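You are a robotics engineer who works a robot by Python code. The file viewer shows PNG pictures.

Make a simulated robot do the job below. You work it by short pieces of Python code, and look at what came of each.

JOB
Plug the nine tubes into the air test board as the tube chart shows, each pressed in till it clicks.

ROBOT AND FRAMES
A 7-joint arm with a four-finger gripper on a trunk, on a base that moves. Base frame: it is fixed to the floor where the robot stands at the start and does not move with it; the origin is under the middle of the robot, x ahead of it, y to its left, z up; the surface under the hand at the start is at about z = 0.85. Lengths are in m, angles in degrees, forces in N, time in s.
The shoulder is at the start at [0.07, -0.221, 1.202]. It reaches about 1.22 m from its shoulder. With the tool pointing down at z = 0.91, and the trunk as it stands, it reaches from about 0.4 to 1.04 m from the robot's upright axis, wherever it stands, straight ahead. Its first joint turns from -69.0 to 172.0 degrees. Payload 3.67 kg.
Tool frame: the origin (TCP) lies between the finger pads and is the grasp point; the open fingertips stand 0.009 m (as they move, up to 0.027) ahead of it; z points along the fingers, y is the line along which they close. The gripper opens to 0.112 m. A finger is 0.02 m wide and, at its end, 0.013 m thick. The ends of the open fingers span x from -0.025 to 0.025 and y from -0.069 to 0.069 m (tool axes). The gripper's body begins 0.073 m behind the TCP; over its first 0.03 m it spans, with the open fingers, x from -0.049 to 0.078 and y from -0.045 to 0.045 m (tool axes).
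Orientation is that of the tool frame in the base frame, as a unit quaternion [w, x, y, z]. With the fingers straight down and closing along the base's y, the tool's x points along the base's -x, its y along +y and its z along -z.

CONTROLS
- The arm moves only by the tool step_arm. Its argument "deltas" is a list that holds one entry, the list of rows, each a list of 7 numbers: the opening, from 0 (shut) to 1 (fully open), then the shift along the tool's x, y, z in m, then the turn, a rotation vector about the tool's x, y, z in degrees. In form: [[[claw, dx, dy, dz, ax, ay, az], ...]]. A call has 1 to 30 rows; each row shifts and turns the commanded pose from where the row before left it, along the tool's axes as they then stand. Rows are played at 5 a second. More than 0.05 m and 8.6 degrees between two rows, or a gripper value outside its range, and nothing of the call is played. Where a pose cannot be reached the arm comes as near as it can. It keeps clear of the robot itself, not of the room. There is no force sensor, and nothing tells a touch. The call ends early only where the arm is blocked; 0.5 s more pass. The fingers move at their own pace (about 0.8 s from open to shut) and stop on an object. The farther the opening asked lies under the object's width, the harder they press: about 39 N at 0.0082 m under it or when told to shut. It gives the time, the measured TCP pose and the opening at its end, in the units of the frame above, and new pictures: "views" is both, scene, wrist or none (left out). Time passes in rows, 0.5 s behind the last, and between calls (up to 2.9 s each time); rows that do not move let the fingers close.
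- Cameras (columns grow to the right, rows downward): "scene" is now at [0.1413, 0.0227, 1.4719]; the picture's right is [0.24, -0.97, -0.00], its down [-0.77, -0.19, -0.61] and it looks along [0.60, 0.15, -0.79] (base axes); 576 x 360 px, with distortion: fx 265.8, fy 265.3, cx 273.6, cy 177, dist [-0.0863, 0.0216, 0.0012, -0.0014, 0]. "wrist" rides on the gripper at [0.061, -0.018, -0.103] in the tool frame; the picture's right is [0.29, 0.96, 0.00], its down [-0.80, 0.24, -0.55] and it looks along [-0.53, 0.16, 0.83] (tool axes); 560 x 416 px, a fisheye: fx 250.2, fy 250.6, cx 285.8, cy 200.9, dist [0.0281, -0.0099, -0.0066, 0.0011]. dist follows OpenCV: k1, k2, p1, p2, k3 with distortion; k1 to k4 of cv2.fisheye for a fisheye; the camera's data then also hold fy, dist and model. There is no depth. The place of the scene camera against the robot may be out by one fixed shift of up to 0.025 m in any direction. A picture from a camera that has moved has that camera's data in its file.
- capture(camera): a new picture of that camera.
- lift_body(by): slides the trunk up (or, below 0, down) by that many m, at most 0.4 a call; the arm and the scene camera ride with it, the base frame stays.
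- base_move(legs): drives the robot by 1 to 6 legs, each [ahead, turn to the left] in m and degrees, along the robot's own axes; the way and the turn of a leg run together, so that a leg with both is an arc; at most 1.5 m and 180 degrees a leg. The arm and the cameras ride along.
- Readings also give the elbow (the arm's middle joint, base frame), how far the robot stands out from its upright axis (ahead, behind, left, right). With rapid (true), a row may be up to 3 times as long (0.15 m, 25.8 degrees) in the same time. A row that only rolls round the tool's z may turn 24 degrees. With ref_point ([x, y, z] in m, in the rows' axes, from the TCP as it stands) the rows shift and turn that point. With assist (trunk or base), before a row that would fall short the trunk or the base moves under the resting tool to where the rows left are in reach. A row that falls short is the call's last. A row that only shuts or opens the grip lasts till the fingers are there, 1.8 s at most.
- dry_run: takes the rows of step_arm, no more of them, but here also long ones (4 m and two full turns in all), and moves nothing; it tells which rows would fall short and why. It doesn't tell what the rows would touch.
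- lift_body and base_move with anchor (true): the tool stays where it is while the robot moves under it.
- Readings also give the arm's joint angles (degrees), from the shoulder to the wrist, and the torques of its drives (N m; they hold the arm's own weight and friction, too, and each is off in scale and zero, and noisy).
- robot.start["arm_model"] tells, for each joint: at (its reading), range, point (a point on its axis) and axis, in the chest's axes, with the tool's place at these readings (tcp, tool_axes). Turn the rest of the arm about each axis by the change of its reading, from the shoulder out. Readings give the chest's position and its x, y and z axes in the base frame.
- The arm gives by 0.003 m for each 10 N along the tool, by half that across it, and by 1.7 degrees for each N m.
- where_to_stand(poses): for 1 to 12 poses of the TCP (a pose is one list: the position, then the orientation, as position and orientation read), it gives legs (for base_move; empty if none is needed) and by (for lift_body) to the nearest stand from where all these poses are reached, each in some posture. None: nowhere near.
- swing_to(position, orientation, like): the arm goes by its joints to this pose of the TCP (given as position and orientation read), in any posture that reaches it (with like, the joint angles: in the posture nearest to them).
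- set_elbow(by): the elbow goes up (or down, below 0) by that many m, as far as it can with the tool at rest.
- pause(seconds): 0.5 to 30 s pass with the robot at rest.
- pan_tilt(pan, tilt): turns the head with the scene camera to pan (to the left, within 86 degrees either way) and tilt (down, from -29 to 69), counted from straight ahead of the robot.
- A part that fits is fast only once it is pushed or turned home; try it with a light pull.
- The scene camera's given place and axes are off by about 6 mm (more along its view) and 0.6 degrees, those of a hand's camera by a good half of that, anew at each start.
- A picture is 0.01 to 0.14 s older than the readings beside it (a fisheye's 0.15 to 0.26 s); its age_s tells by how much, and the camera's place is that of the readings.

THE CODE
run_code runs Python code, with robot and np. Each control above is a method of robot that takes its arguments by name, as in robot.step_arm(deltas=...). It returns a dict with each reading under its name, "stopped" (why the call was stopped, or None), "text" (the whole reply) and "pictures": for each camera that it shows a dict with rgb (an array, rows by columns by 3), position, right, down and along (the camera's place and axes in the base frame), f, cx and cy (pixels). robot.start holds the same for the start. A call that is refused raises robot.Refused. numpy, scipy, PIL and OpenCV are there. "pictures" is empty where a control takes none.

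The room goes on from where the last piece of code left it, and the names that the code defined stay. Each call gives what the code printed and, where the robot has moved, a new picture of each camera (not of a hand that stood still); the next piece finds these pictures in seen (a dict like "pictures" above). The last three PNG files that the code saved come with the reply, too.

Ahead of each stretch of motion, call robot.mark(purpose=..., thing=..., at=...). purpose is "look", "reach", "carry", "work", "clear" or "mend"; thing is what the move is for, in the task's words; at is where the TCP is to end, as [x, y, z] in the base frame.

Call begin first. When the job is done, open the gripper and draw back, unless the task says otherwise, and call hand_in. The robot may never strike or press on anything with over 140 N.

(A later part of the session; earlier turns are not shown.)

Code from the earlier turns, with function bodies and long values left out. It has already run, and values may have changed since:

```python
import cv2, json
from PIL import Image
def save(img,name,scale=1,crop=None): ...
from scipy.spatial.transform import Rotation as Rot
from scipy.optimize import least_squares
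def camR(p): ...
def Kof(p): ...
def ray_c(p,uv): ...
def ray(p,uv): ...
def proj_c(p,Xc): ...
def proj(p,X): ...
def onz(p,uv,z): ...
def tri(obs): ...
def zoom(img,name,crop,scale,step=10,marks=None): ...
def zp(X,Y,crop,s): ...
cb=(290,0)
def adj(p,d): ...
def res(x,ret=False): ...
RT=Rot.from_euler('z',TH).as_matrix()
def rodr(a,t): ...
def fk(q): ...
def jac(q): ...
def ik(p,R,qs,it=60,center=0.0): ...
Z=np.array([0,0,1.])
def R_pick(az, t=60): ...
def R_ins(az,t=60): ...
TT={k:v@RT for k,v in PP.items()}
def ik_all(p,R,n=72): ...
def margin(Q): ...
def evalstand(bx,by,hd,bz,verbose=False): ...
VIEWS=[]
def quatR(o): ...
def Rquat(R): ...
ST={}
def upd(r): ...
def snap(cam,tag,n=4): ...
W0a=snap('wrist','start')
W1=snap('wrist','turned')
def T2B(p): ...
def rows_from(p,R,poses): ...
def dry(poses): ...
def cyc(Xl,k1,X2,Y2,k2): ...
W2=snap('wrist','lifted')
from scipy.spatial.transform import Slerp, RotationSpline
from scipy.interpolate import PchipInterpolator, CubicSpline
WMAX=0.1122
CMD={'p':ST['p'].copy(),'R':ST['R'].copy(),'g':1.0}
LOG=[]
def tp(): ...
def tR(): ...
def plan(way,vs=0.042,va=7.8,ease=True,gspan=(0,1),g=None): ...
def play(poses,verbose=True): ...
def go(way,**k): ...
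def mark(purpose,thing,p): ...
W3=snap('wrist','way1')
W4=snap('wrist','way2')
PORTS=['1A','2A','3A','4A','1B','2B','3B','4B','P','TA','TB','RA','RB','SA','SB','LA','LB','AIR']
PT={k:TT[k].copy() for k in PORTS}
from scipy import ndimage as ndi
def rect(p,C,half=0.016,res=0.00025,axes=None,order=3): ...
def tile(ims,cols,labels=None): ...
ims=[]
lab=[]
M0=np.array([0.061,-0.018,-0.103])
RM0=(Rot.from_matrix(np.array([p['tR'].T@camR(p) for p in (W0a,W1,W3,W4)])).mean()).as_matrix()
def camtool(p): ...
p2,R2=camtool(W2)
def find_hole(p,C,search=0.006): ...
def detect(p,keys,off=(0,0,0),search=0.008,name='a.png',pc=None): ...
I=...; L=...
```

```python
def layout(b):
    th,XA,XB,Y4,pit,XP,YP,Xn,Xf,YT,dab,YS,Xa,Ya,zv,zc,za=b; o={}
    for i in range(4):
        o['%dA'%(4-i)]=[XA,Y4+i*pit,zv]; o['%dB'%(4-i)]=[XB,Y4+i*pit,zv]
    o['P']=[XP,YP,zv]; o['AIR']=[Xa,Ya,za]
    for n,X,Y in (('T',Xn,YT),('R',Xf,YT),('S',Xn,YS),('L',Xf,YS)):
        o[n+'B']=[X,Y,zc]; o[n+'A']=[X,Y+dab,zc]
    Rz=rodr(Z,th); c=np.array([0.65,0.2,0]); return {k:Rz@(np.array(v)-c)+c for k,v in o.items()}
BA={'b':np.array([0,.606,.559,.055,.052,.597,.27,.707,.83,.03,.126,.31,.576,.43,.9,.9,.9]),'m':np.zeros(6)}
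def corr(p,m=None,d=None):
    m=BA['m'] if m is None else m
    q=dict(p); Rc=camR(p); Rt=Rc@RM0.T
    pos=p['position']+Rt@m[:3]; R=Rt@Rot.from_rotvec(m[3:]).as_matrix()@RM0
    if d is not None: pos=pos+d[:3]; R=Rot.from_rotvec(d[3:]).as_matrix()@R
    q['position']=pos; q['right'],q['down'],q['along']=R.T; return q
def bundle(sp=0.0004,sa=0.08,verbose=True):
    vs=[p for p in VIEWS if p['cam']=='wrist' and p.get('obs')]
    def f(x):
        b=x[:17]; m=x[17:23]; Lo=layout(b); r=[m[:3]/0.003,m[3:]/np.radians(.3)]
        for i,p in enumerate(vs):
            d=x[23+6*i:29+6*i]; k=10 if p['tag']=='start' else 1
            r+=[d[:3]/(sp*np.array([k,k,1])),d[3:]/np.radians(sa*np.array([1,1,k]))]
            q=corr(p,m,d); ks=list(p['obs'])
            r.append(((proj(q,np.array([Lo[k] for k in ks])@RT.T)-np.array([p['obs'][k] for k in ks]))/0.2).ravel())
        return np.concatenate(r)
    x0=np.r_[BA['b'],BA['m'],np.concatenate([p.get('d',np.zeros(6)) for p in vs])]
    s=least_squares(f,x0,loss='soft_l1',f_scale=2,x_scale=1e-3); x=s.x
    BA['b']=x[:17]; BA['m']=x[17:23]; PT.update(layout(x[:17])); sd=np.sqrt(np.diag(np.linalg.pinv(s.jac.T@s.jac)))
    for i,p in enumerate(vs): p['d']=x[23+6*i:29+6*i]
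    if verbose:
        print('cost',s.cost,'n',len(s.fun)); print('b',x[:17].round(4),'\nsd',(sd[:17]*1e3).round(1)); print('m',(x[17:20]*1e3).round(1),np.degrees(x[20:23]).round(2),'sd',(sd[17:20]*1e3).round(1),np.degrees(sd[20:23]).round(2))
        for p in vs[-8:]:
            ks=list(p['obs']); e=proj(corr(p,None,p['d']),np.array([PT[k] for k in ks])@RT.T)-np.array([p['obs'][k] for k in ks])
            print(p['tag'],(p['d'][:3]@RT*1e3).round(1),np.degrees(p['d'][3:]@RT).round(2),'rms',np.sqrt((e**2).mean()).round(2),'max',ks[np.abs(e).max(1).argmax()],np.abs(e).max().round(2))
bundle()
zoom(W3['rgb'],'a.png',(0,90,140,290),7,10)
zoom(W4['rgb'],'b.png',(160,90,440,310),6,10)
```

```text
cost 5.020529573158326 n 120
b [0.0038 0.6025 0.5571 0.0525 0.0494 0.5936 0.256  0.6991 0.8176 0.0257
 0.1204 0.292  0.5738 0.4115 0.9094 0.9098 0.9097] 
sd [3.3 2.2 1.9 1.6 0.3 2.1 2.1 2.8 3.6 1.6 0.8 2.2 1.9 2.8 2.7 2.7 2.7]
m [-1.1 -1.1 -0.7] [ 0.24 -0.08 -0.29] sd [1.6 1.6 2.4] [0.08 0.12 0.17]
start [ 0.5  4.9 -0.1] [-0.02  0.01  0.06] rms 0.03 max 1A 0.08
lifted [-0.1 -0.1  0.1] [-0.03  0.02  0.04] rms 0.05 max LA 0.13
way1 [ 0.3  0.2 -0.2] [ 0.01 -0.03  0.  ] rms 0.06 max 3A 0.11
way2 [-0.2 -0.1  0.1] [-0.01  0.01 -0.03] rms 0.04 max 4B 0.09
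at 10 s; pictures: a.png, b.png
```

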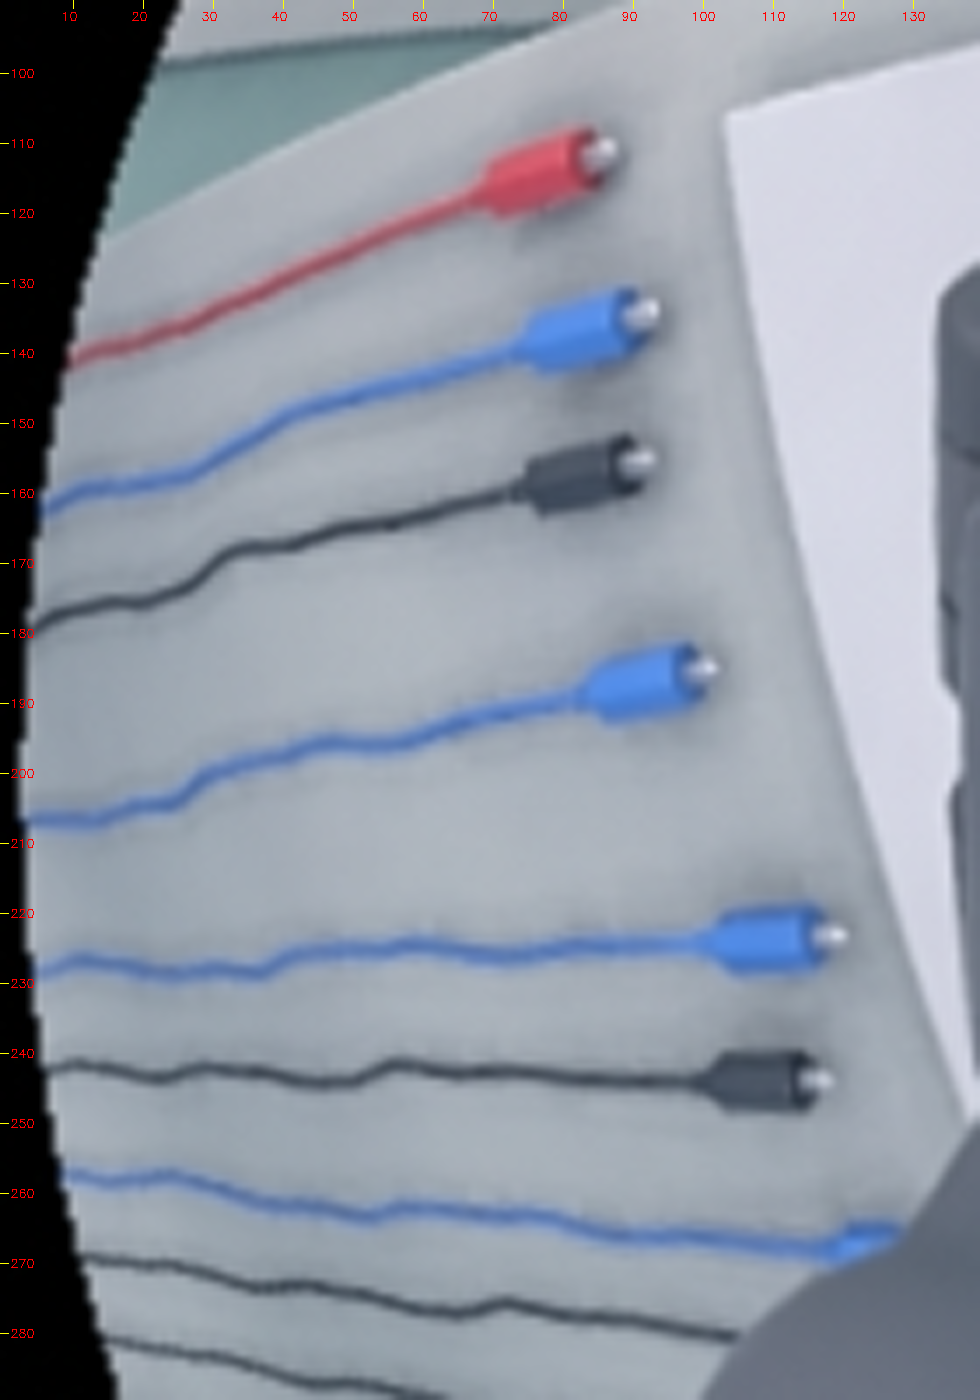

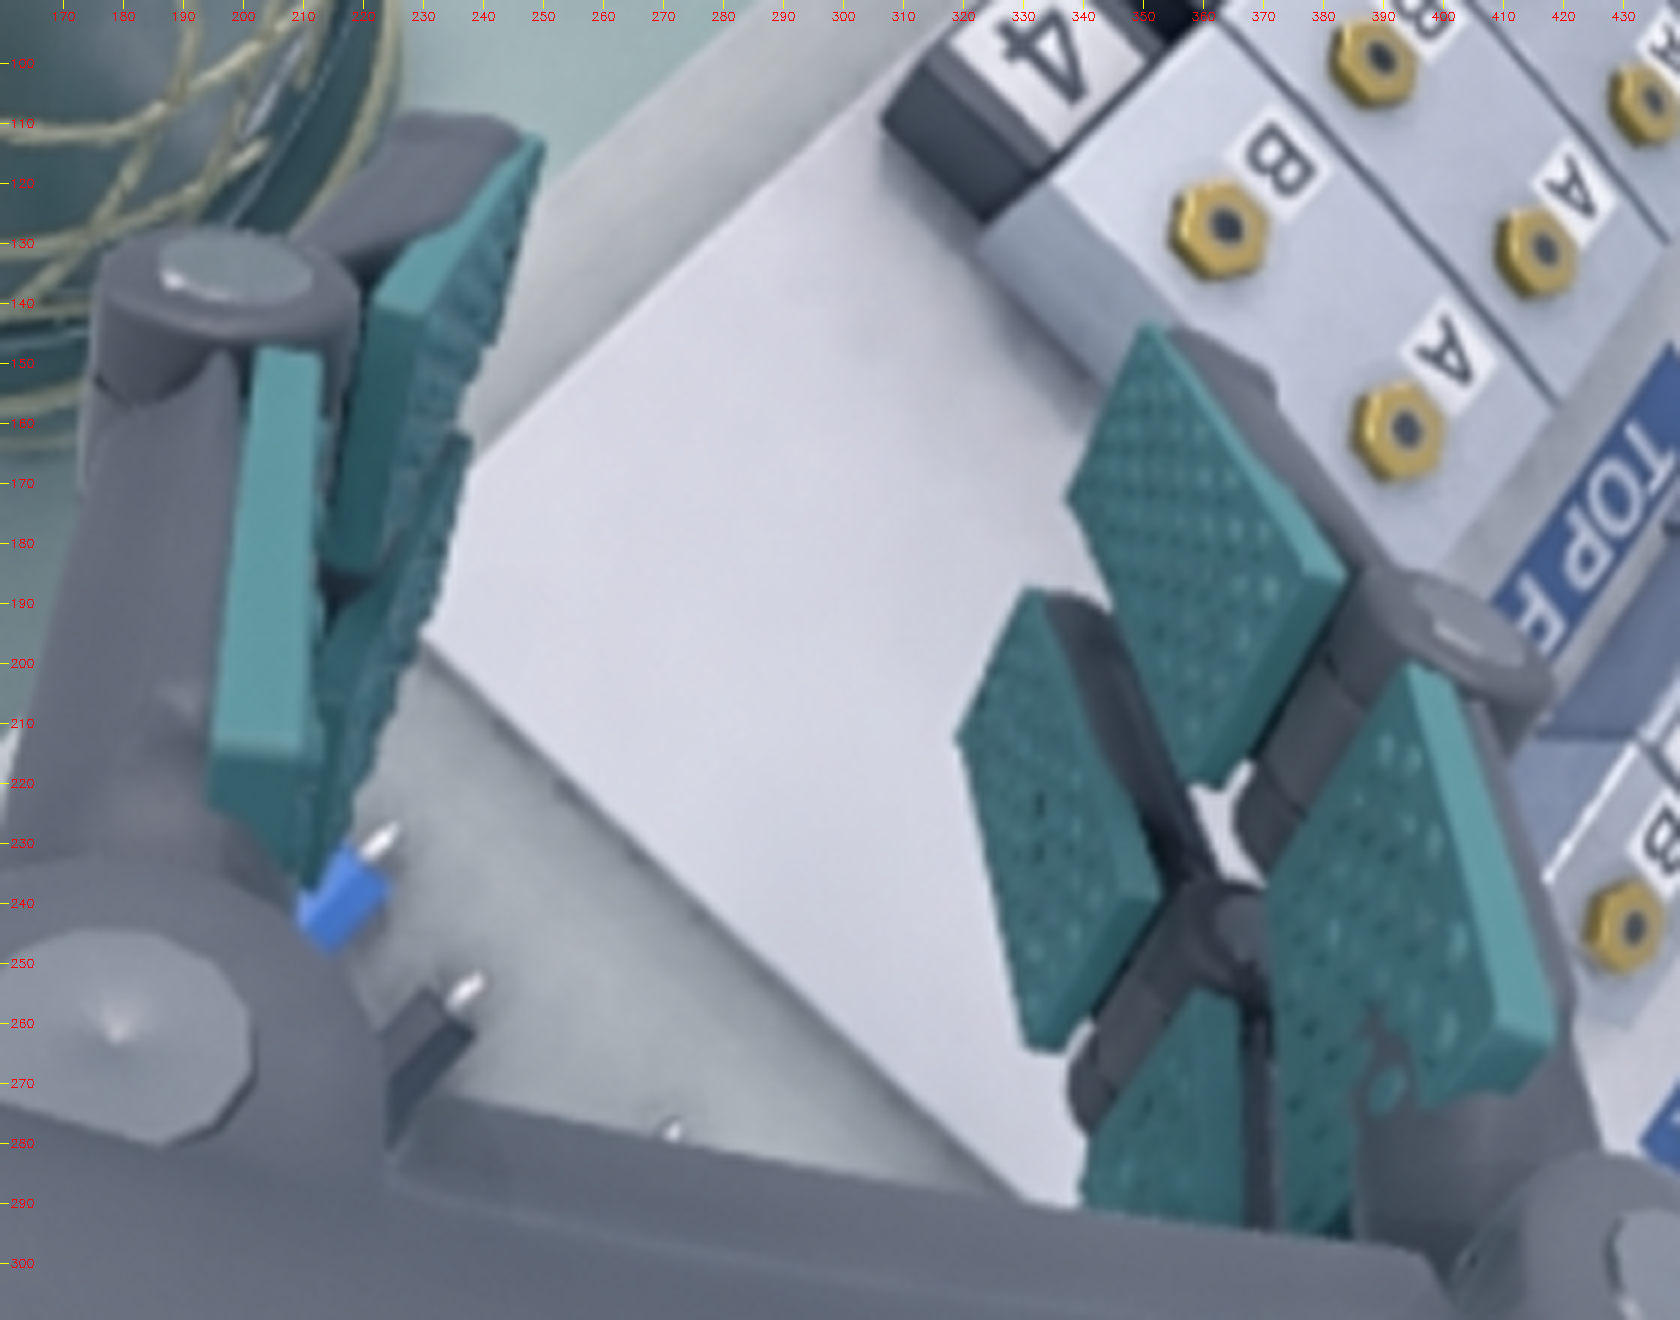

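```python
def C(p): return corr(p,None,p.get('d'))
def toolcam(p):
    q=dict(p); R=Rot.from_rotvec(BA['m'][3:]).as_matrix()@RM0; q['position']=M0+BA['m'][:3]; q['right'],q['down'],q['along']=R.T; return q
tc=toolcam(W4)
for (X,Y),x,sg in [((1148,322),.025,1),((1066,497),.005,1),((1026,590),-.005,1),((955,737),-.025,1),((545,143),.025,-1),((497,343),.005,-1),((472,437),-.005,-1),((438,583),-.025,-1)]:
    d=ray(tc,zp(X,Y,(160,90),6))[0]; t=(x-tc['position'][0])/d[0]; a=tc['position']+t*d
    t=(sg*W4['w']/2-tc['position'][1])/d[1]; print(x,sg,'at x:',a.round(4),'at y:',(tc['position']+t*d).round(4))
# pin tips
for nm,o in (('red',[(C(W0a),zp(268,114,cb,6)),(C(W3),zp(612,150,(0,90),7))]),
             ('blue',[(C(W0a),zp(314,238,cb,6)),(C(W3),zp(652,309,(0,90),7)),(C(W4),zp(397,825,(160,90),6))]),
             ('black',[(C(W0a),zp(294,348,cb,6)),(C(W3),zp(648,458,(0,90),7)),(C(W4),zp(481,976,(160,90),6))]),
             ('bc1',[(C(W0a),zp(402,101,cb,6)),(C(W3),zp(724,116,(0,90),7))])):
    X,r=tri(o); print(nm,(X@RT).round(4),r)
    X,r=tri(o[1:]) if len(o)>2 else (X,r); print(nm,(X@RT).round(4),r)
ims=[]
for p in (W0a,W3,W4):
    a,_=rect(C(p),np.array([0.53,-0.125,0.857]),0.06,0.00025); ims.append(a)
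Image.fromarray(tile(ims,3)).save('a.png')
```

```text
0.025 1 at x: [0.025  0.0287 0.0251] at y: [0.0256 0.0278 0.0228]
0.005 1 at x: [0.005  0.0289 0.0268] at y: [0.0063 0.0278 0.0238]
-0.005 1 at x: [-0.005   0.0283  0.0246] at y: [-0.0043  0.0278  0.0231]
-0.025 1 at x: [-0.025   0.0286  0.0259] at y: [-0.0237  0.0278  0.0239]
0.025 -1 at x: [ 0.025  -0.028   0.0234] at y: [ 0.0259 -0.0278  0.0201]
0.005 -1 at x: [ 0.005  -0.0279  0.025 ] at y: [ 0.0059 -0.0278  0.0229]
-0.005 -1 at x: [-0.005  -0.0282  0.0249] at y: [-0.0022 -0.0278  0.0194]
-0.025 -1 at x: [-0.025  -0.0287  0.0299] at y: [-0.0174 -0.0278  0.0179]
red [ 0.4981 -0.115   0.8595] [array([-0. , -0.2]), array([0.1, 0.3])]
red [ 0.4981 -0.115   0.8595] [array([-0. , -0.2]), array([0.1, 0.3])]
blue [ 0.5313 -0.1088  0.8615] [array([ 0.2, -0.5]), array([0.2, 0.5]), array([-0.3,  0.3])]
blue [ 0.5309 -0.1082  0.8626] [array([0. , 0.3]), array([-0.3, -0.3])]
black [ 0.5595 -0.118   0.861 ] [array([ 0.2, -0.2]), array([0.2, 0.2]), array([-0.4,  0.4])]
black [ 0.5592 -0.1172  0.8622] [array([0. , 0.2]), array([-0.1, -0.1])]
bc1 [ 0.4983 -0.0818  0.8639] [array([-0., -0.]), array([0., 0.])]
bc1 [ 0.4983 -0.0818  0.8639] [array([-0., -0.]), array([0., 0.])]
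at 10 s; pictures: a.png
```

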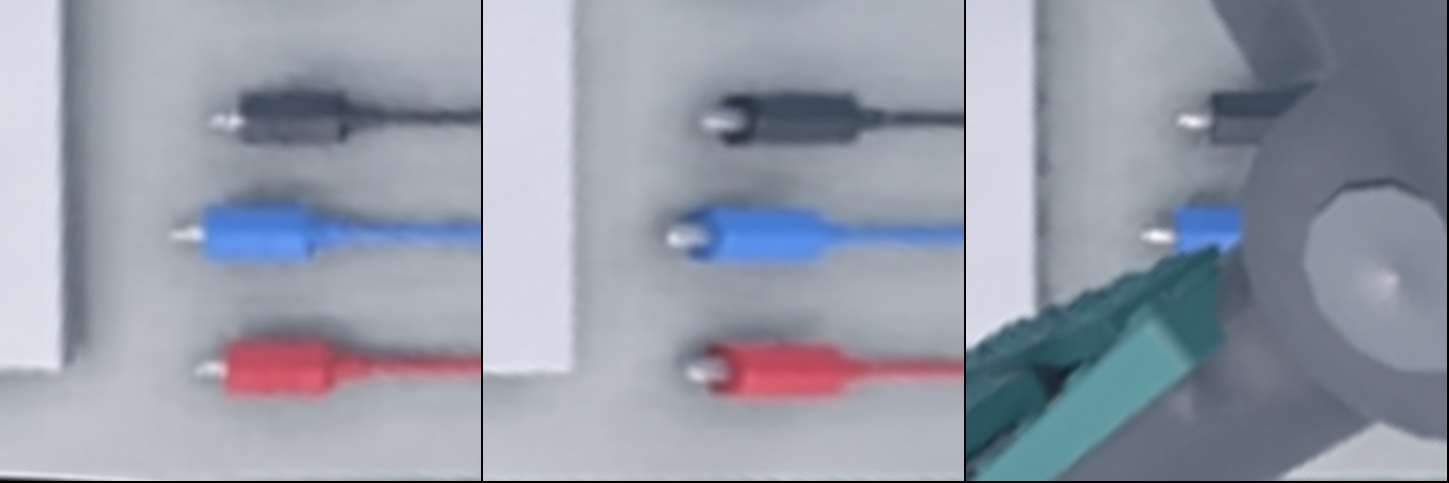

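```python
def look(tag,n=4,rebase=True):
    p=snap('wrist',tag,n); a,R=camtool(p); ST['p'],ST['R']=a,R; p['tp2'],p['tR2']=a,R
    e=(a-CMD['p'])@RT; ea=np.degrees(Rot.from_matrix(R@CMD['R'].T).as_rotvec())@RT
    print('  cam-derived tcp',tp().round(4),'err',(e*1e3).round(1),ea.round(2))
    if rebase: CMD['p'],CMD['R']=a.copy(),R.copy()
    return p
TILT=65; ZAX=0.8607; ZTIP=0.027; GOPEN=0.027/WMAX
def grasp_pose(F,az,a=0.020,low=0.0048,t=None):
    R=R_pick(az,TILT if t is None else t); s=np.array([np.cos(np.radians(az)),np.sin(np.radians(az)),0])
    C0=np.array(F)-a*s-low*Z
    return C0-R@np.array([-0.025,0,ZTIP]),R
def pre_pose(F,az,**k):
    p,R=grasp_pose(F,az,**k); return p-0.03*R[:,2]+0.014*Z,R
a,R=camtool(W4); CMD['p'],CMD['R']=a,R
F=np.array([0.498,-0.124,ZAX]); pp,R=pre_pose(F,90.2); print(pp)
mark('reach','red tube',grasp_pose(F,90.2)[0])
go([(pp+[0.012,0.025,0.035],R_pick(98,57)),(pp,R)],g=GOPEN)
W5=look('pre red L')
save(W5['rgb'],'a.png',3); zoom(W5['rgb'],'b.png',(220,100,370,290),7)
```

```text
[ 0.49821326 -0.18509372  0.91664694]
t 12.0 rows 7 tcp [ 0.4969 -0.1859  0.9181] err mm [-1.3 -0.8  1.5] deg [-0.37  0.2  -0.19] w 0.0262 q [156.7, 67.5, -25.1, 126.1, 24.2, -35.1, 33.1] chest z 1.24  
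  cam-derived tcp [ 0.4973 -0.1847  0.9182] err [-0.9  0.4  1.5] [-0.39  0.2  -0.18]
at 12 s; pictures: scene, wrist, a.png, b.png
```

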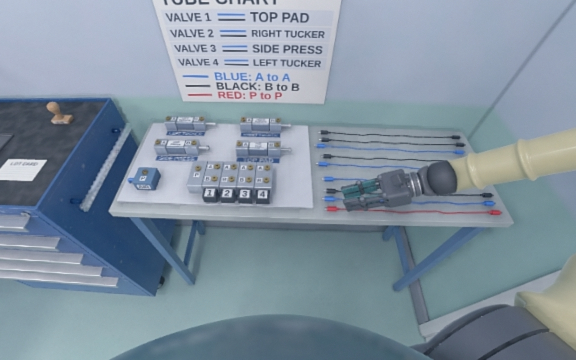

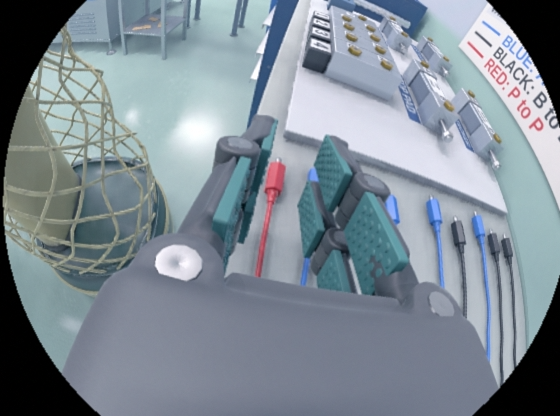

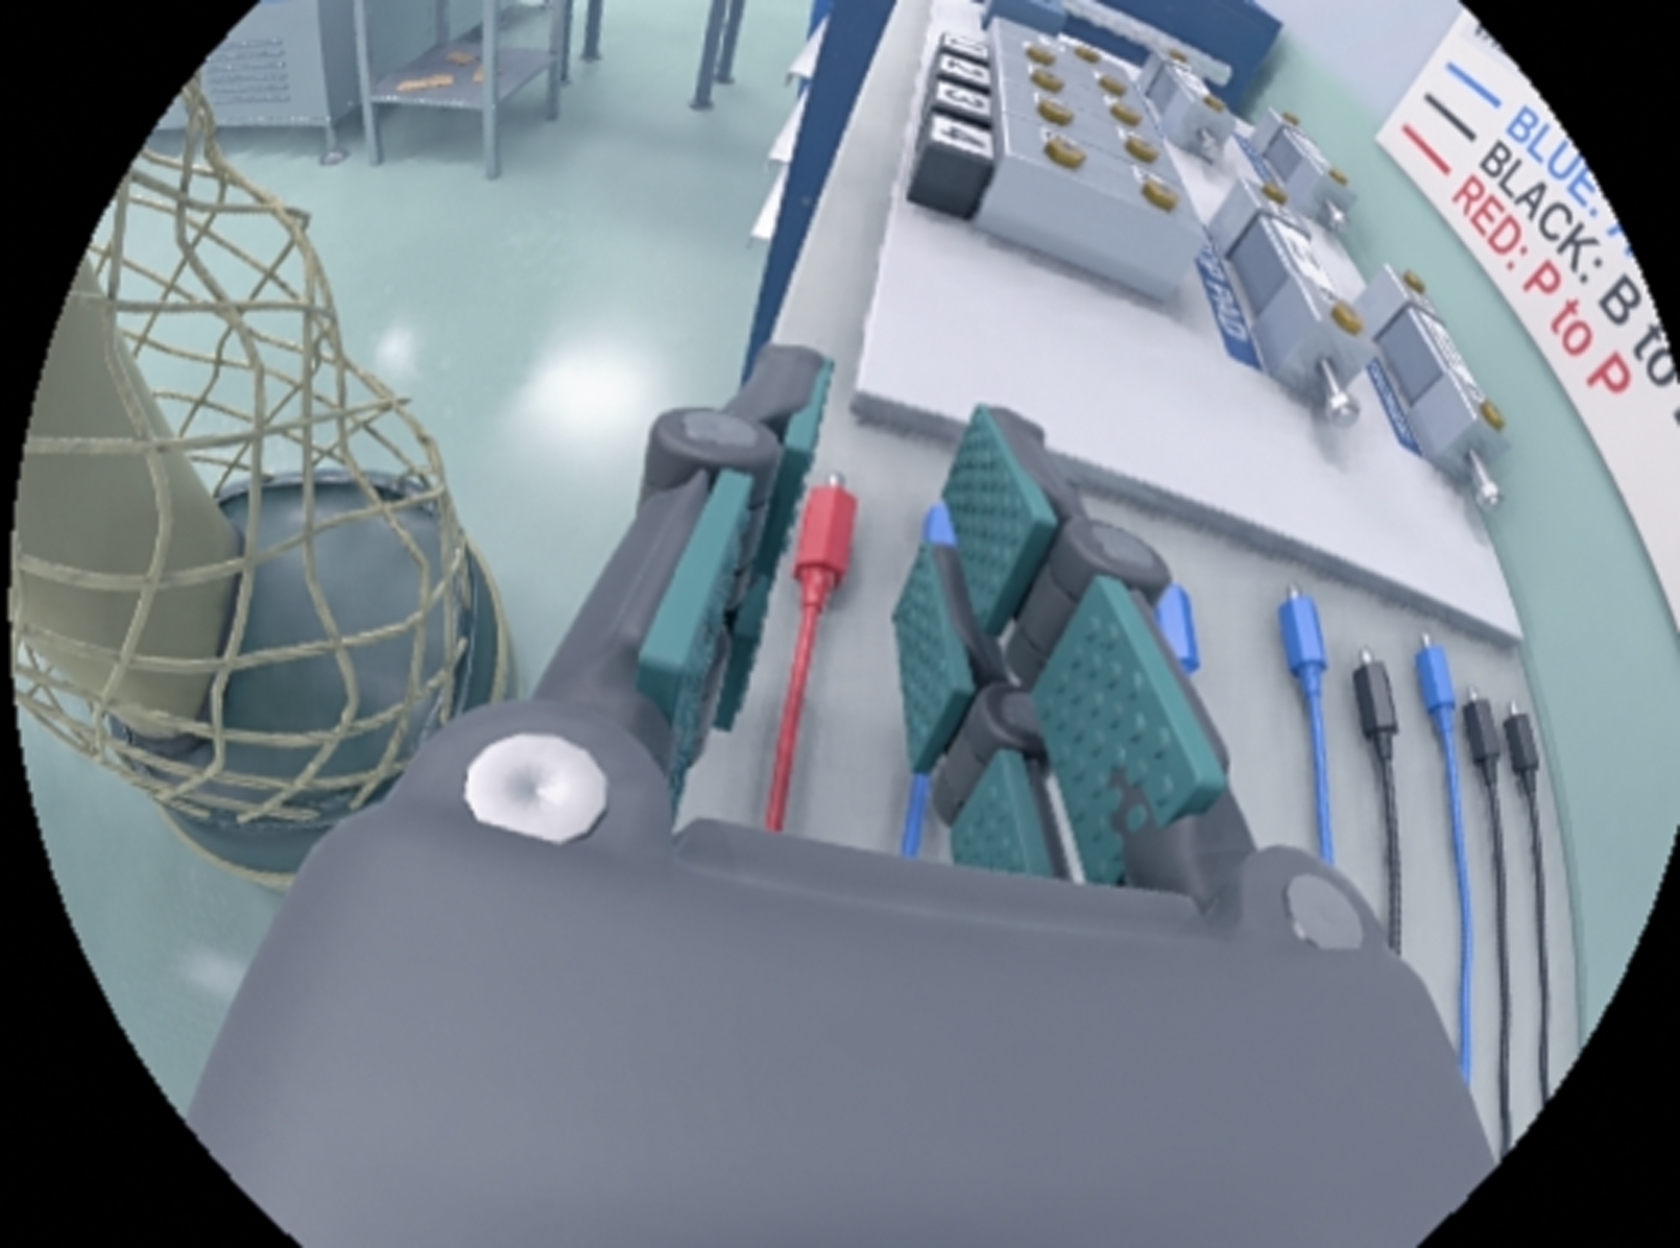

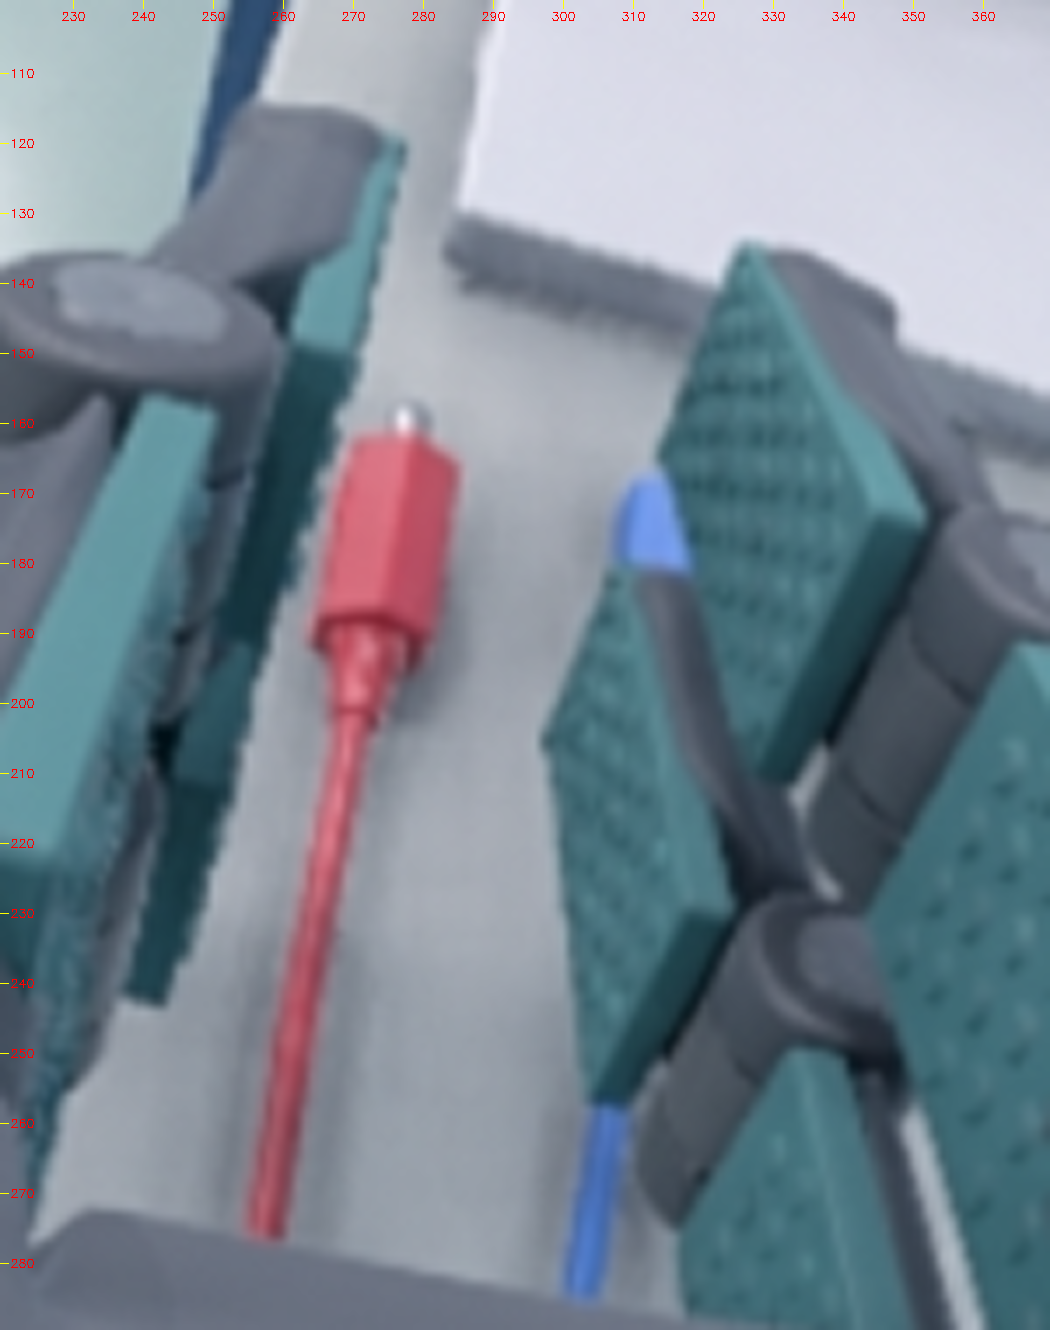

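```python
I,L=detect(W5,['4A','4B','3B','3A','TB'],search=0.004,pc=C(W5)); Image.fromarray(tile(I,10,L)).save('c.png')
bundle()
DIM=dict(r=0.0065,L=0.026,pin=0.009,rp=0.0022,cl=0.011,rc0=0.0045,rc1=0.0028)
def plug_parts(F,s,up,roll=0,dim=DIM):
    s=s/np.linalg.norm(s); l=np.cross(up,s); l/=np.linalg.norm(l); u=np.cross(s,l)
    an=np.radians(np.arange(6)*60)+roll; hexa=(np.outer(np.cos(an),u)+np.outer(np.sin(an),l))*dim['r']/np.cos(np.pi/6)
    an=np.radians(np.arange(12)*30); cir=np.outer(np.cos(an),u)+np.outer(np.sin(an),l)
    body=np.r_[F+hexa,F-dim['L']*s+hexa]
    cone=np.r_[F-dim['L']*s+cir*dim['rc0'],F-(dim['L']+dim['cl'])*s+cir*dim['rc1']]
    tube=np.r_[F-(dim['L']+dim['cl'])*s+cir*0.002,F-(dim['L']+dim['cl']+0.02)*s+cir*0.002]
    pin=np.r_[F+cir*dim['rp'],F+(dim['pin']-0.002)*s+cir*dim['rp'],F+dim['pin']*s+cir*dim['rp']*0.5]
    return body,cone,tube,pin
from scipy.spatial import ConvexHull
def sdf(uv,pix):
    eq=ConvexHull(uv).equations; return (pix@eq[:,:2].T+eq[:,2]).max(1)
def colscore(rgb,col):
    f=rgb.astype(np.float32)
    if col=='red': return f[...,0]-(f[...,1]+f[...,2])/2
    if col=='blue': return f[...,2]-(f[...,0]+f[...,1])/2
    return -f.mean(-1)
def edge_pts(cam,rgb,parts,col,rng=2.5,frame=None):
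    """silhouette edge search round the body hull: returns pixels on the edge"""
    frame=RT if frame is None else frame
    uv=[proj(cam,q@frame.T) for q in parts]; h=ConvexHull(uv[0]); V=uv[0][h.vertices]; sc=colscore(rgb,col); out=[]
    for a,b in zip(V,np.roll(V,-1,0)):
        n=np.linalg.norm(b-a)
        if n<2: continue
        t=(b-a)/n; nn=np.array([t[1],-t[0]])
        for u in np.arange(0.8,n-0.7,1.0):
            c=a+t*u; o=(c+nn*1.5)[None]
            if min(sdf(uv[1],o)[0],sdf(uv[3],o)[0])<0.8: continue
            ds=np.arange(-rng-1,rng+1.01,0.25); P=c+np.outer(ds,nn)
            v=ndi.map_coordinates(sc,[P[:,1],P[:,0]],order=3,prefilter=True,mode='nearest') if False else cv2.remap(sc,P[None,:,0].astype(np.float32),P[None,:,1].astype(np.float32),cv2.INTER_CUBIC)[0]
            g=ndi.gaussian_filter1d(v,2,order=1)*-4; i=g[4:-4].argmax()+4
            if g[i]<8 or i in(4,len(g)-5): continue
            di=0.5*(g[i-1]-g[i+1])/(g[i-1]-2*g[i]+g[i+1]); out.append(c+nn*(ds[i]+di*.25))
    return np.array(out).reshape(-1,2)
def sdir(az): return np.array([np.cos(np.radians(az)),np.sin(np.radians(az)),0])
def overlay(cam,rgb,parts,pts=None,half=32,scale=8,frame=None,extra=None):
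    frame=RT if frame is None else frame
    uv=[proj(cam,q@frame.T) for q in parts]; c=uv[0].mean(0).round().astype(int); x0,y0=c[0]-half,c[1]-half
    pad=cv2.copyMakeBorder(rgb,100,100,100,100,cv2.BORDER_CONSTANT)
    a=cv2.resize(pad[y0+100:y0+100+2*half,x0+100:x0+100+2*half],None,fx=scale,fy=scale,interpolation=cv2.INTER_CUBIC).copy()
    T=lambda q:((q-[x0,y0]+.5)*scale-.5).round().astype(np.int32)
    for u in uv: cv2.polylines(a,[T(u[ConvexHull(u).vertices])],True,(255,255,0),1,cv2.LINE_AA)
    if pts is not None:
        for q in T(pts): cv2.circle(a,tuple(int(v) for v in q),1,(0,255,0),-1)
    if extra is not None:
        for u in extra: cv2.polylines(a,[T(u)],True,(255,0,255),1,cv2.LINE_AA)
    return a
def fit_dims(vs,F,az,col):
    x=np.r_[F,az*1e-3,DIM['r'],DIM['L'],0]
    mk=lambda x:plug_parts(x[:3],sdir(x[3]*1e3),Z,x[6]*100,dict(DIM,r=x[4],L=x[5]))
    for it in range(4):
        E=[edge_pts(C(p),p['rgb'],mk(x),col,2.5 if it<2 else 1.5) for p in vs]
        f=lambda x:np.concatenate([sdf(proj(C(p),mk(x)[0]@RT.T),e) for p,e in zip(vs,E)]+[[x[6]*100]])
        s=least_squares(f,x,loss='soft_l1',f_scale=0.3,x_scale=1e-3); x=s.x
    print(col,x[:3].round(4),round(x[3]*1e3,1),x[4:6].round(4),np.degrees(x[6]*100).round(1),np.sqrt((s.fun**2).mean()).round(2))
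    return x,[overlay(C(p),p['rgb'],mk(x),e,24,8) for p,e in zip(vs,E)]
x,ims=fit_dims([W0a,W3,W5],F,90.2,'red')
x2,ims2=fit_dims([W0a,W3,W5],np.array([0.6615,-0.109,ZAX]),90.2,'blue')
Image.fromarray(tile(ims+ims2,3)).save('a.png')
```

```text
cost 10.36288618559728 n 136
b [0.0022 0.6017 0.5564 0.0534 0.0493 0.5929 0.2562 0.6982 0.8164 0.0265
 0.1202 0.2921 0.5732 0.4113 0.9083 0.9086 0.9084] 
sd [2.7 1.8 1.6 1.2 0.3 1.7 1.8 2.3 2.9 1.2 0.7 2.  1.6 2.5 1.8 1.8 2. ]
m [-0.6 -0.8  1.6] [ 0.17 -0.12 -0.18] sd [1.3 1.4 1.8] [0.08 0.11 0.14]
start [-0.9  5.8 -0.1] [-0.03  0.02  0.06] rms 0.04 max 1A 0.11
lifted [-0.  -0.1  0.2] [-0.05  0.01  0.07] rms 0.05 max LA 0.14
way1 [ 0.2  0.2 -0.1] [ 0.01 -0.02  0.02] rms 0.06 max 3A 0.11
way2 [-0.6 -0.3  0.2] [-0.02  0.04 -0.  ] rms 0.04 max 4B 0.1
pre red L [ 0.4  0.1 -0.1] [-0.01  0.01 -0.12] rms 0.14 max 3A 0.23
red [ 0.4969 -0.1224  0.8586] 90.9 [0.0062 0.024 ] -1.9 0.31
blue [ 0.6639 -0.1082  0.858 ] 90.5 [0.0061 0.0248] 4.4 0.16
at 12 s; pictures: c.png, a.png
```

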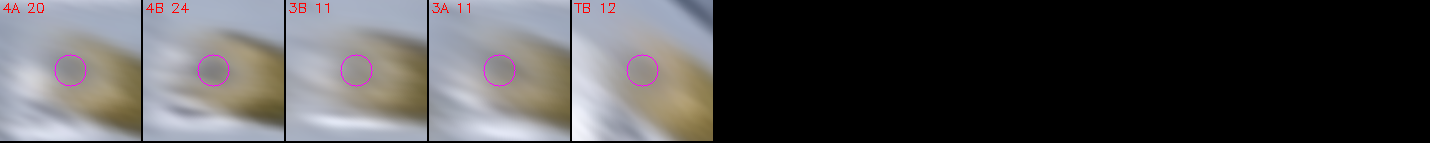

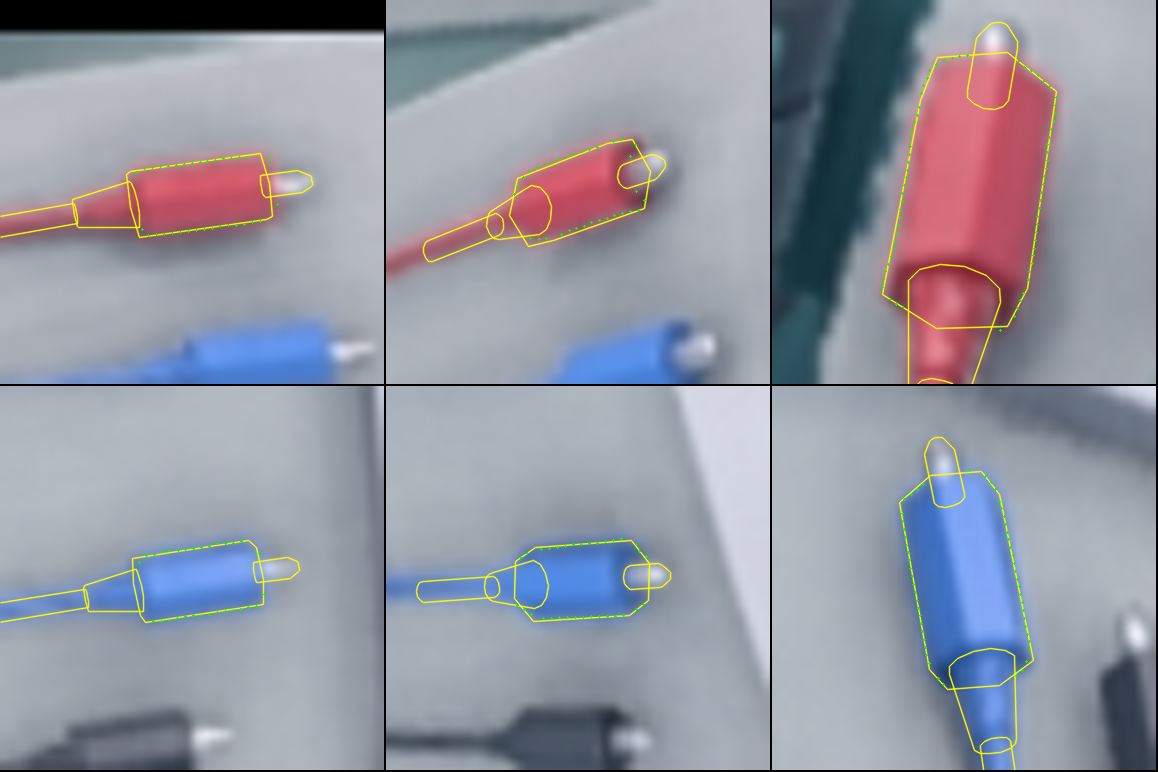

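```python
def ztip(w,L=0.055): 
    d=np.sqrt(L*L-(L-0.018)**2); return 0.027-L+np.sqrt(L*L-(w/2-(0.0561-d))**2)
def pad_corners(w): return np.array([[x,sg*w/2,ztip(w)] for sg in (1,-1) for x in (.025,.005,-.005,-.025)])
ims=[]
for p in (W0a,W4,W5):
    uv=proj(toolcam(p),pad_corners(p['w']))
    for i in (0,1,2,3,4):
        c=uv[i].round().astype(int); a=cv2.resize(p['rgb'][c[1]-10:c[1]+10,c[0]-10:c[0]+10],None,fx=12,fy=12,interpolation=cv2.INTER_CUBIC).copy()
        q=((uv[i]-c+10+.5)*12-.5).round().astype(int); cv2.drawMarker(a,tuple(int(v) for v in q),(255,0,255),0,13,1); ims.append(a)
Image.fromarray(tile(ims,5)).save('a.png')
```

```text
at 12 s; pictures: a.png
```

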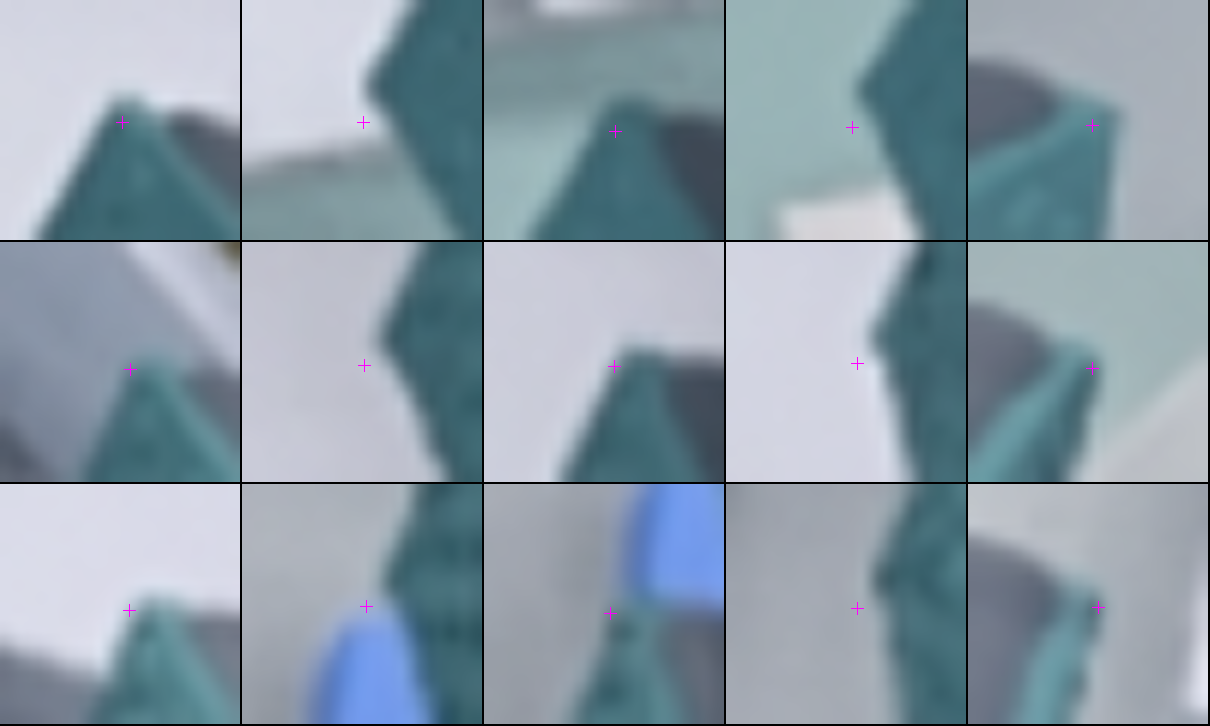

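```python
PADOBS=[]
for p,offs in ((W0a,{0:(-.4,-2.1),1:(.1,-2.9),2:(-.25,-2.6),3:(.3,-3.1),4:(2.5,-1.25)}),(W4,{0:(.6,-1.2),1:(1.2,-1.9),2:(.7,-1.4),3:(.9,-2.1),4:(.8,-1.25)}),(W5,{0:(1.2,-1.25),1:(1.25,-1.75),3:(1.1,-2.5),4:(.3,-1.0)})):
    uv=proj(toolcam(p),pad_corners(p['w'])); PADOBS.append((p['w'],list(offs),np.array([uv[i]+offs[i] for i in offs])))
W5['obs']={k:W5['obs'][k] for k in ('4A','4B')}
def toolcam(p=None,m=None):
    m=BA['m'] if m is None else m
    q=dict(W4 if p is None else p); R=Rot.from_rotvec(m[3:]).as_matrix()@RM0; q['position']=M0+m[:3]; q['right'],q['down'],q['along']=R.T; return q
BA['pad']=np.zeros(6)
def bundle(sp=0.0004,sa=0.08,verbose=True,last=8):
    vs=[p for p in VIEWS if p['cam']=='wrist' and p.get('obs')]
    def f(x):
        b=x[:17]; m=x[17:23]; Lo=layout(b); pad=x[23:29]; r=[m[:3]/0.003,m[3:]/np.radians(.3),pad/0.0006]
        tc=toolcam(None,m)
        for j,(w,idx,uv) in enumerate(PADOBS):
            r.append(((proj(tc,(pad_corners(w+pad[j])+[0,0,pad[3+j]])[idx])-uv)/0.6).ravel())
        for i,p in enumerate(vs):
            d=x[29+6*i:35+6*i]; k=10 if p['tag']=='start' else 1
            r+=[d[:3]/(sp*np.array([k,k,1])),d[3:]/np.radians(sa*np.array([1,1,k]))]
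            q=corr(p,m,d); ks=list(p['obs'])
            r.append(((proj(q,np.array([Lo[k] for k in ks])@RT.T)-np.array([p['obs'][k] for k in ks]))/0.15).ravel())
        return np.concatenate(r)
    x0=np.r_[BA['b'],BA['m'],BA['pad'],np.concatenate([p.get('d',np.zeros(6)) for p in vs])]
    s=least_squares(f,x0,loss='soft_l1',f_scale=2,x_scale=1e-3); x=s.x
    BA['b']=x[:17]; BA['m']=x[17:23]; BA['pad']=x[23:29]; PT.update(layout(x[:17])); sd=np.sqrt(np.diag(np.linalg.pinv(s.jac.T@s.jac)))
    for i,p in enumerate(vs): p['d']=x[29+6*i:35+6*i]
    if verbose:
        print('cost',round(s.cost,1),'n',len(s.fun)); print('b',x[:17].round(4),'\nsd',(sd[:17]*1e3).round(1)); print('m',(x[17:20]*1e3).round(1),np.degrees(x[20:23]).round(2),'sd',(sd[17:20]*1e3).round(1),np.degrees(sd[20:23]).round(2),'pad',(x[23:29]*1e3).round(1))
        for p in vs[-last:]:
            ks=list(p['obs']); e=proj(corr(p,None,p['d']),np.array([PT[k] for k in ks])@RT.T)-np.array([p['obs'][k] for k in ks])
            print(p['tag'],(p['d'][:3]@RT*1e3).round(1),np.degrees(p['d'][3:]@RT).round(2),'rms',np.sqrt((e**2).mean()).round(2),'max',ks[np.abs(e).max(1).argmax()],np.abs(e).max().round(2))
bundle()
DIM.update(r=0.0061,L=0.024,pin=0.008,rp=0.002)
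x,ims=fit_dims([W0a,W3,W5],x[:3],90.5,'red')
x2,ims2=fit_dims([W0a,W3,W5],x2[:3],90.2,'blue')
```

```text
cost 13.7 n 164
b [9.000e-04 6.024e-01 5.570e-01 5.230e-02 4.940e-02 5.935e-01 2.558e-01
 6.991e-01 8.177e-01 2.540e-02 1.205e-01 2.920e-01 5.737e-01 4.115e-01
 9.091e-01 9.093e-01 9.092e-01] 
sd [1.6 0.5 0.4 0.4 0.1 0.5 0.5 0.6 1.  0.4 0.3 0.6 0.5 0.9 0.7 0.7 1. ]
m [-1.  -1.3 -0.5] [ 0.16 -0.08 -0.13] sd [0.3 0.2 0.7] [0.07 0.09 0.08] pad [ 0.1  0.5  0.5  0.3 -0.1  0.1]
start [-0.8  4.7 -0.2] [-0.06  0.03  0.04] rms 0.03 max 1A 0.1
lifted [ 0.  -0.1  0.3] [-0.04  0.01  0.07] rms 0.05 max LA 0.12
way1 [ 0.2  0.3 -0.4] [-0.   -0.01  0.02] rms 0.05 max SA 0.1
way2 [-0.7 -0.2  0.2] [-0.02  0.03 -0.01] rms 0.04 max 4B 0.1
pre red L [ 0.5 -0.1  0.1] [ 0.02 -0.04 -0.12] rms 0.04 max 4B 0.08
red [ 0.4968 -0.1241  0.8592] 90.9 [0.0063 0.0241] -2.0 0.3
blue [ 0.6644 -0.1098  0.8584] 90.3 [0.0062 0.0249] 4.3 0.17
at 12 s; pictures: none, as the robot has not moved
```

```python
z3=lambda X,Y:((X+.5)/3-.5,(Y+.5)/3-.5)
for nm,o in (('block corner near-left',[(C(W2),zp(1022,418,(20,0),4)),(C(W3),z3(1216,320)),(C(W4),z3(1297,87))]),
             ('block corner near-right',[(C(W2),zp(476,116,(20,0),4)),(C(W4),zp(1047,178,(160,90),6)),(C(W0a),zp(915,223,cb,6))]),
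             ('1/2 seam far',[(C(W2),zp(794,560,(20,0),4)),(C(W0a),zp(1396,580,cb,6))]),
             ('label 4 corner',[(C(W2),zp(532,50,(20,0),4)),(C(W0a),zp(920,122,cb,6))]),
             ('label 1 corner',[(C(W2),zp(937,270,(20,0),4)),(C(W3),z3(1064,231)),(C(W4),z3(1201,87))]),
             ('bc1',[(C(W0a),zp(402,101,cb,6)),(C(W3),zp(724,116,(0,90),7)),(C(W5),zp(456,213,(220,100),7))]),
             ('table corner left',[(C(W3),z3(1509,236)),(C(W2),zp(1520,577,(20,0),4))])):
    X,r=tri(o); print(nm,(X@RT).round(4),r)
S5=snap('scene','pre red')
zoom(S5['rgb'],'a.png',(310,140,510,240),8)
```

```text
block corner near-left [0.5329 0.2781 0.9011] [array([-0.2,  0.9]), array([-0.5,  0.1]), array([-0.7, -0.7])]
block corner near-right [0.532  0.0391 0.9008] [array([ 0.1, -0.3]), array([0.4, 0. ]), array([-0.1,  0.1])]
1/2 seam far [0.6241 0.2345 0.9026] [array([-0.2,  0.4]), array([-0.1, -0.3])]
label 4 corner [0.5034 0.0466 0.8966] [array([-0.3,  0.8]), array([-0.2, -0.8])]
label 1 corner [0.504  0.2231 0.8947] [array([-0.4, -0.3]), array([0.9, 1.2]), array([-0.8, -0.5])]
bc1 [ 0.4973 -0.082   0.8624] [array([-0.4,  0.1]), array([ 0.2, -0. ]), array([ 0.1, -0.5])]
table corner left [0.4684 0.4961 0.8605] [array([-0.5, -1.4]), array([-0.4,  1.2])]
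at 12 s; pictures: a.png
```

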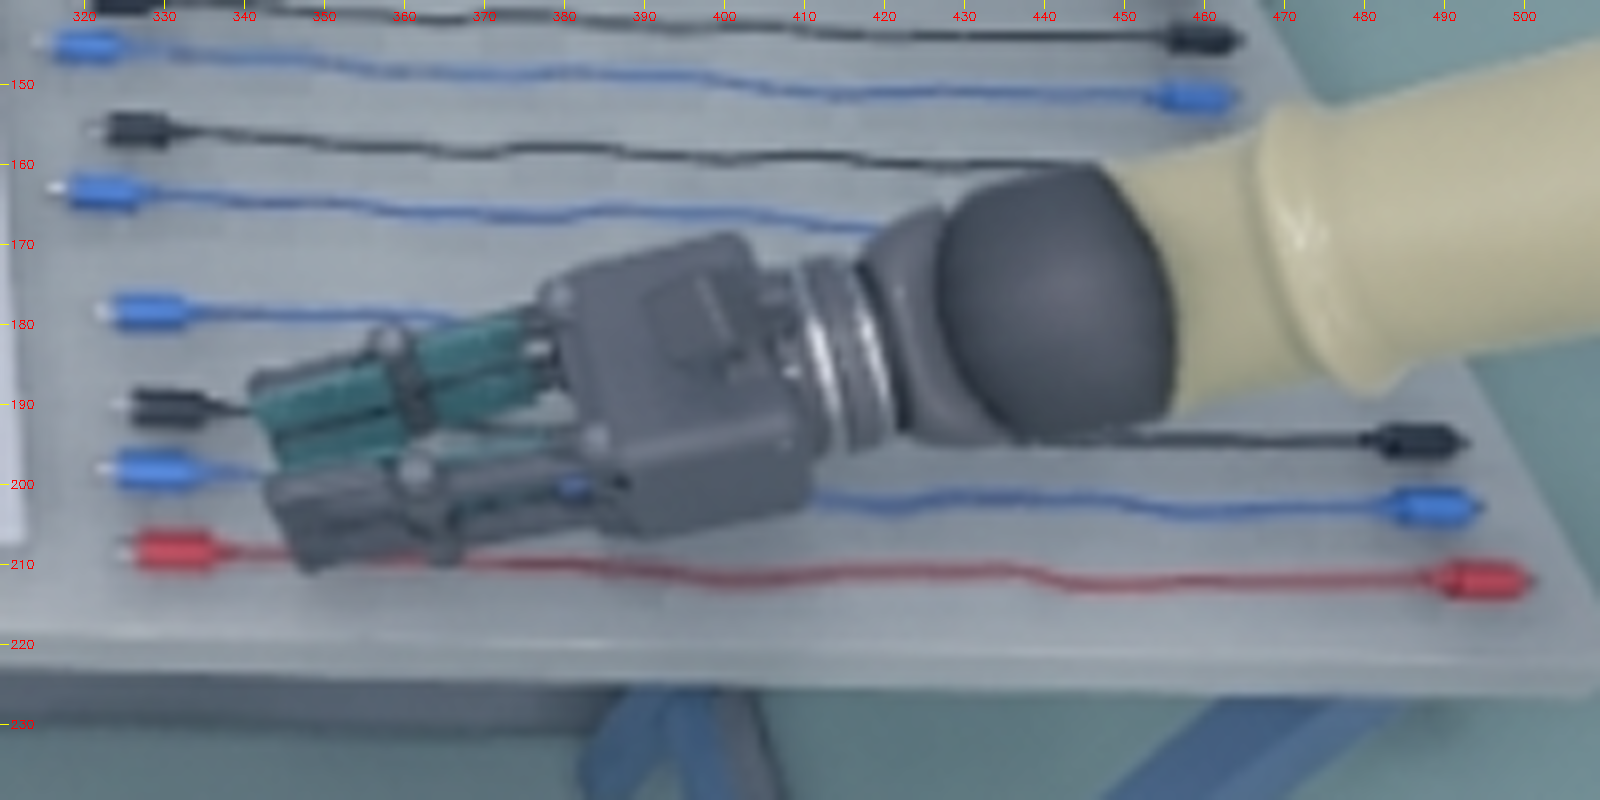

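```python
TILT=70; ZAX=0.8590; GA=0.018
def fit_table(p,F,az,col,show=True,rng=3.0):
    x=np.array([F[0],F[1],az*1e-3,0]); cam=C(p)
    mk=lambda x:plug_parts(np.array([x[0],x[1],ZAX]),sdir(x[2]*1e3),Z,x[3]*100)
    for it in range(5):
        e=edge_pts(cam,p['rgb'],mk(x),col,rng if it<3 else 1.5)
        s=least_squares(lambda x:np.r_[sdf(proj(cam,mk(x)[0]@RT.T),e),x[3]*100*2],x,loss='soft_l1',f_scale=0.3,x_scale=1e-3); x=s.x
    print('  plug',col,x[:2].round(4),'az',round(x[2]*1e3,1),'roll',np.degrees(x[3]*100).round(0),'rms',np.sqrt((s.fun**2).mean()).round(2),'n',len(e))
    if show: Image.fromarray(overlay(cam,p['rgb'],mk(x),e,36,8)).save('a.png')
    return np.array([x[0],x[1],ZAX]),x[2]*1e3
F,az=fit_table(W5,x[:3],90.5,'red',False)
gp,gR=grasp_pose(F,az,a=GA)
mark('reach','red tube',gp)
go([(gp+[0,-0.004,0.014],gR),(gp,gR)],g=0.022/WMAX,vs=0.02)
W6=look('at red L')
print('C0',(tp()+tR()@[-0.025,0,ZTIP]).round(4))
cam=C(W6); Image.fromarray(overlay(cam,W6['rgb'],plug_parts(F,sdir(az),Z),None,60,7)).save('a.png')
```

```text
plug red [ 0.4967 -0.124 ] az 91.2 roll -6.0 rms 0.23 n 71
t 13.8 rows 4 tcp [ 0.4973 -0.1587  0.8862] err mm [-0.2  0.1 -0.7] deg [ 0.06  0.02 -0.02] w 0.0226 q [144.2, 75.8, -11.7, 123.3, 18.7, -35.1, 35.2] chest z 1.2413  
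  cam-derived tcp [ 0.4995 -0.1573  0.8862] err [ 2.   1.5 -0.8] [ 0.1   0.1  -0.18]
C0 [ 0.4991 -0.1404  0.8535]
at 14 s; pictures: scene, wrist, a.png
```

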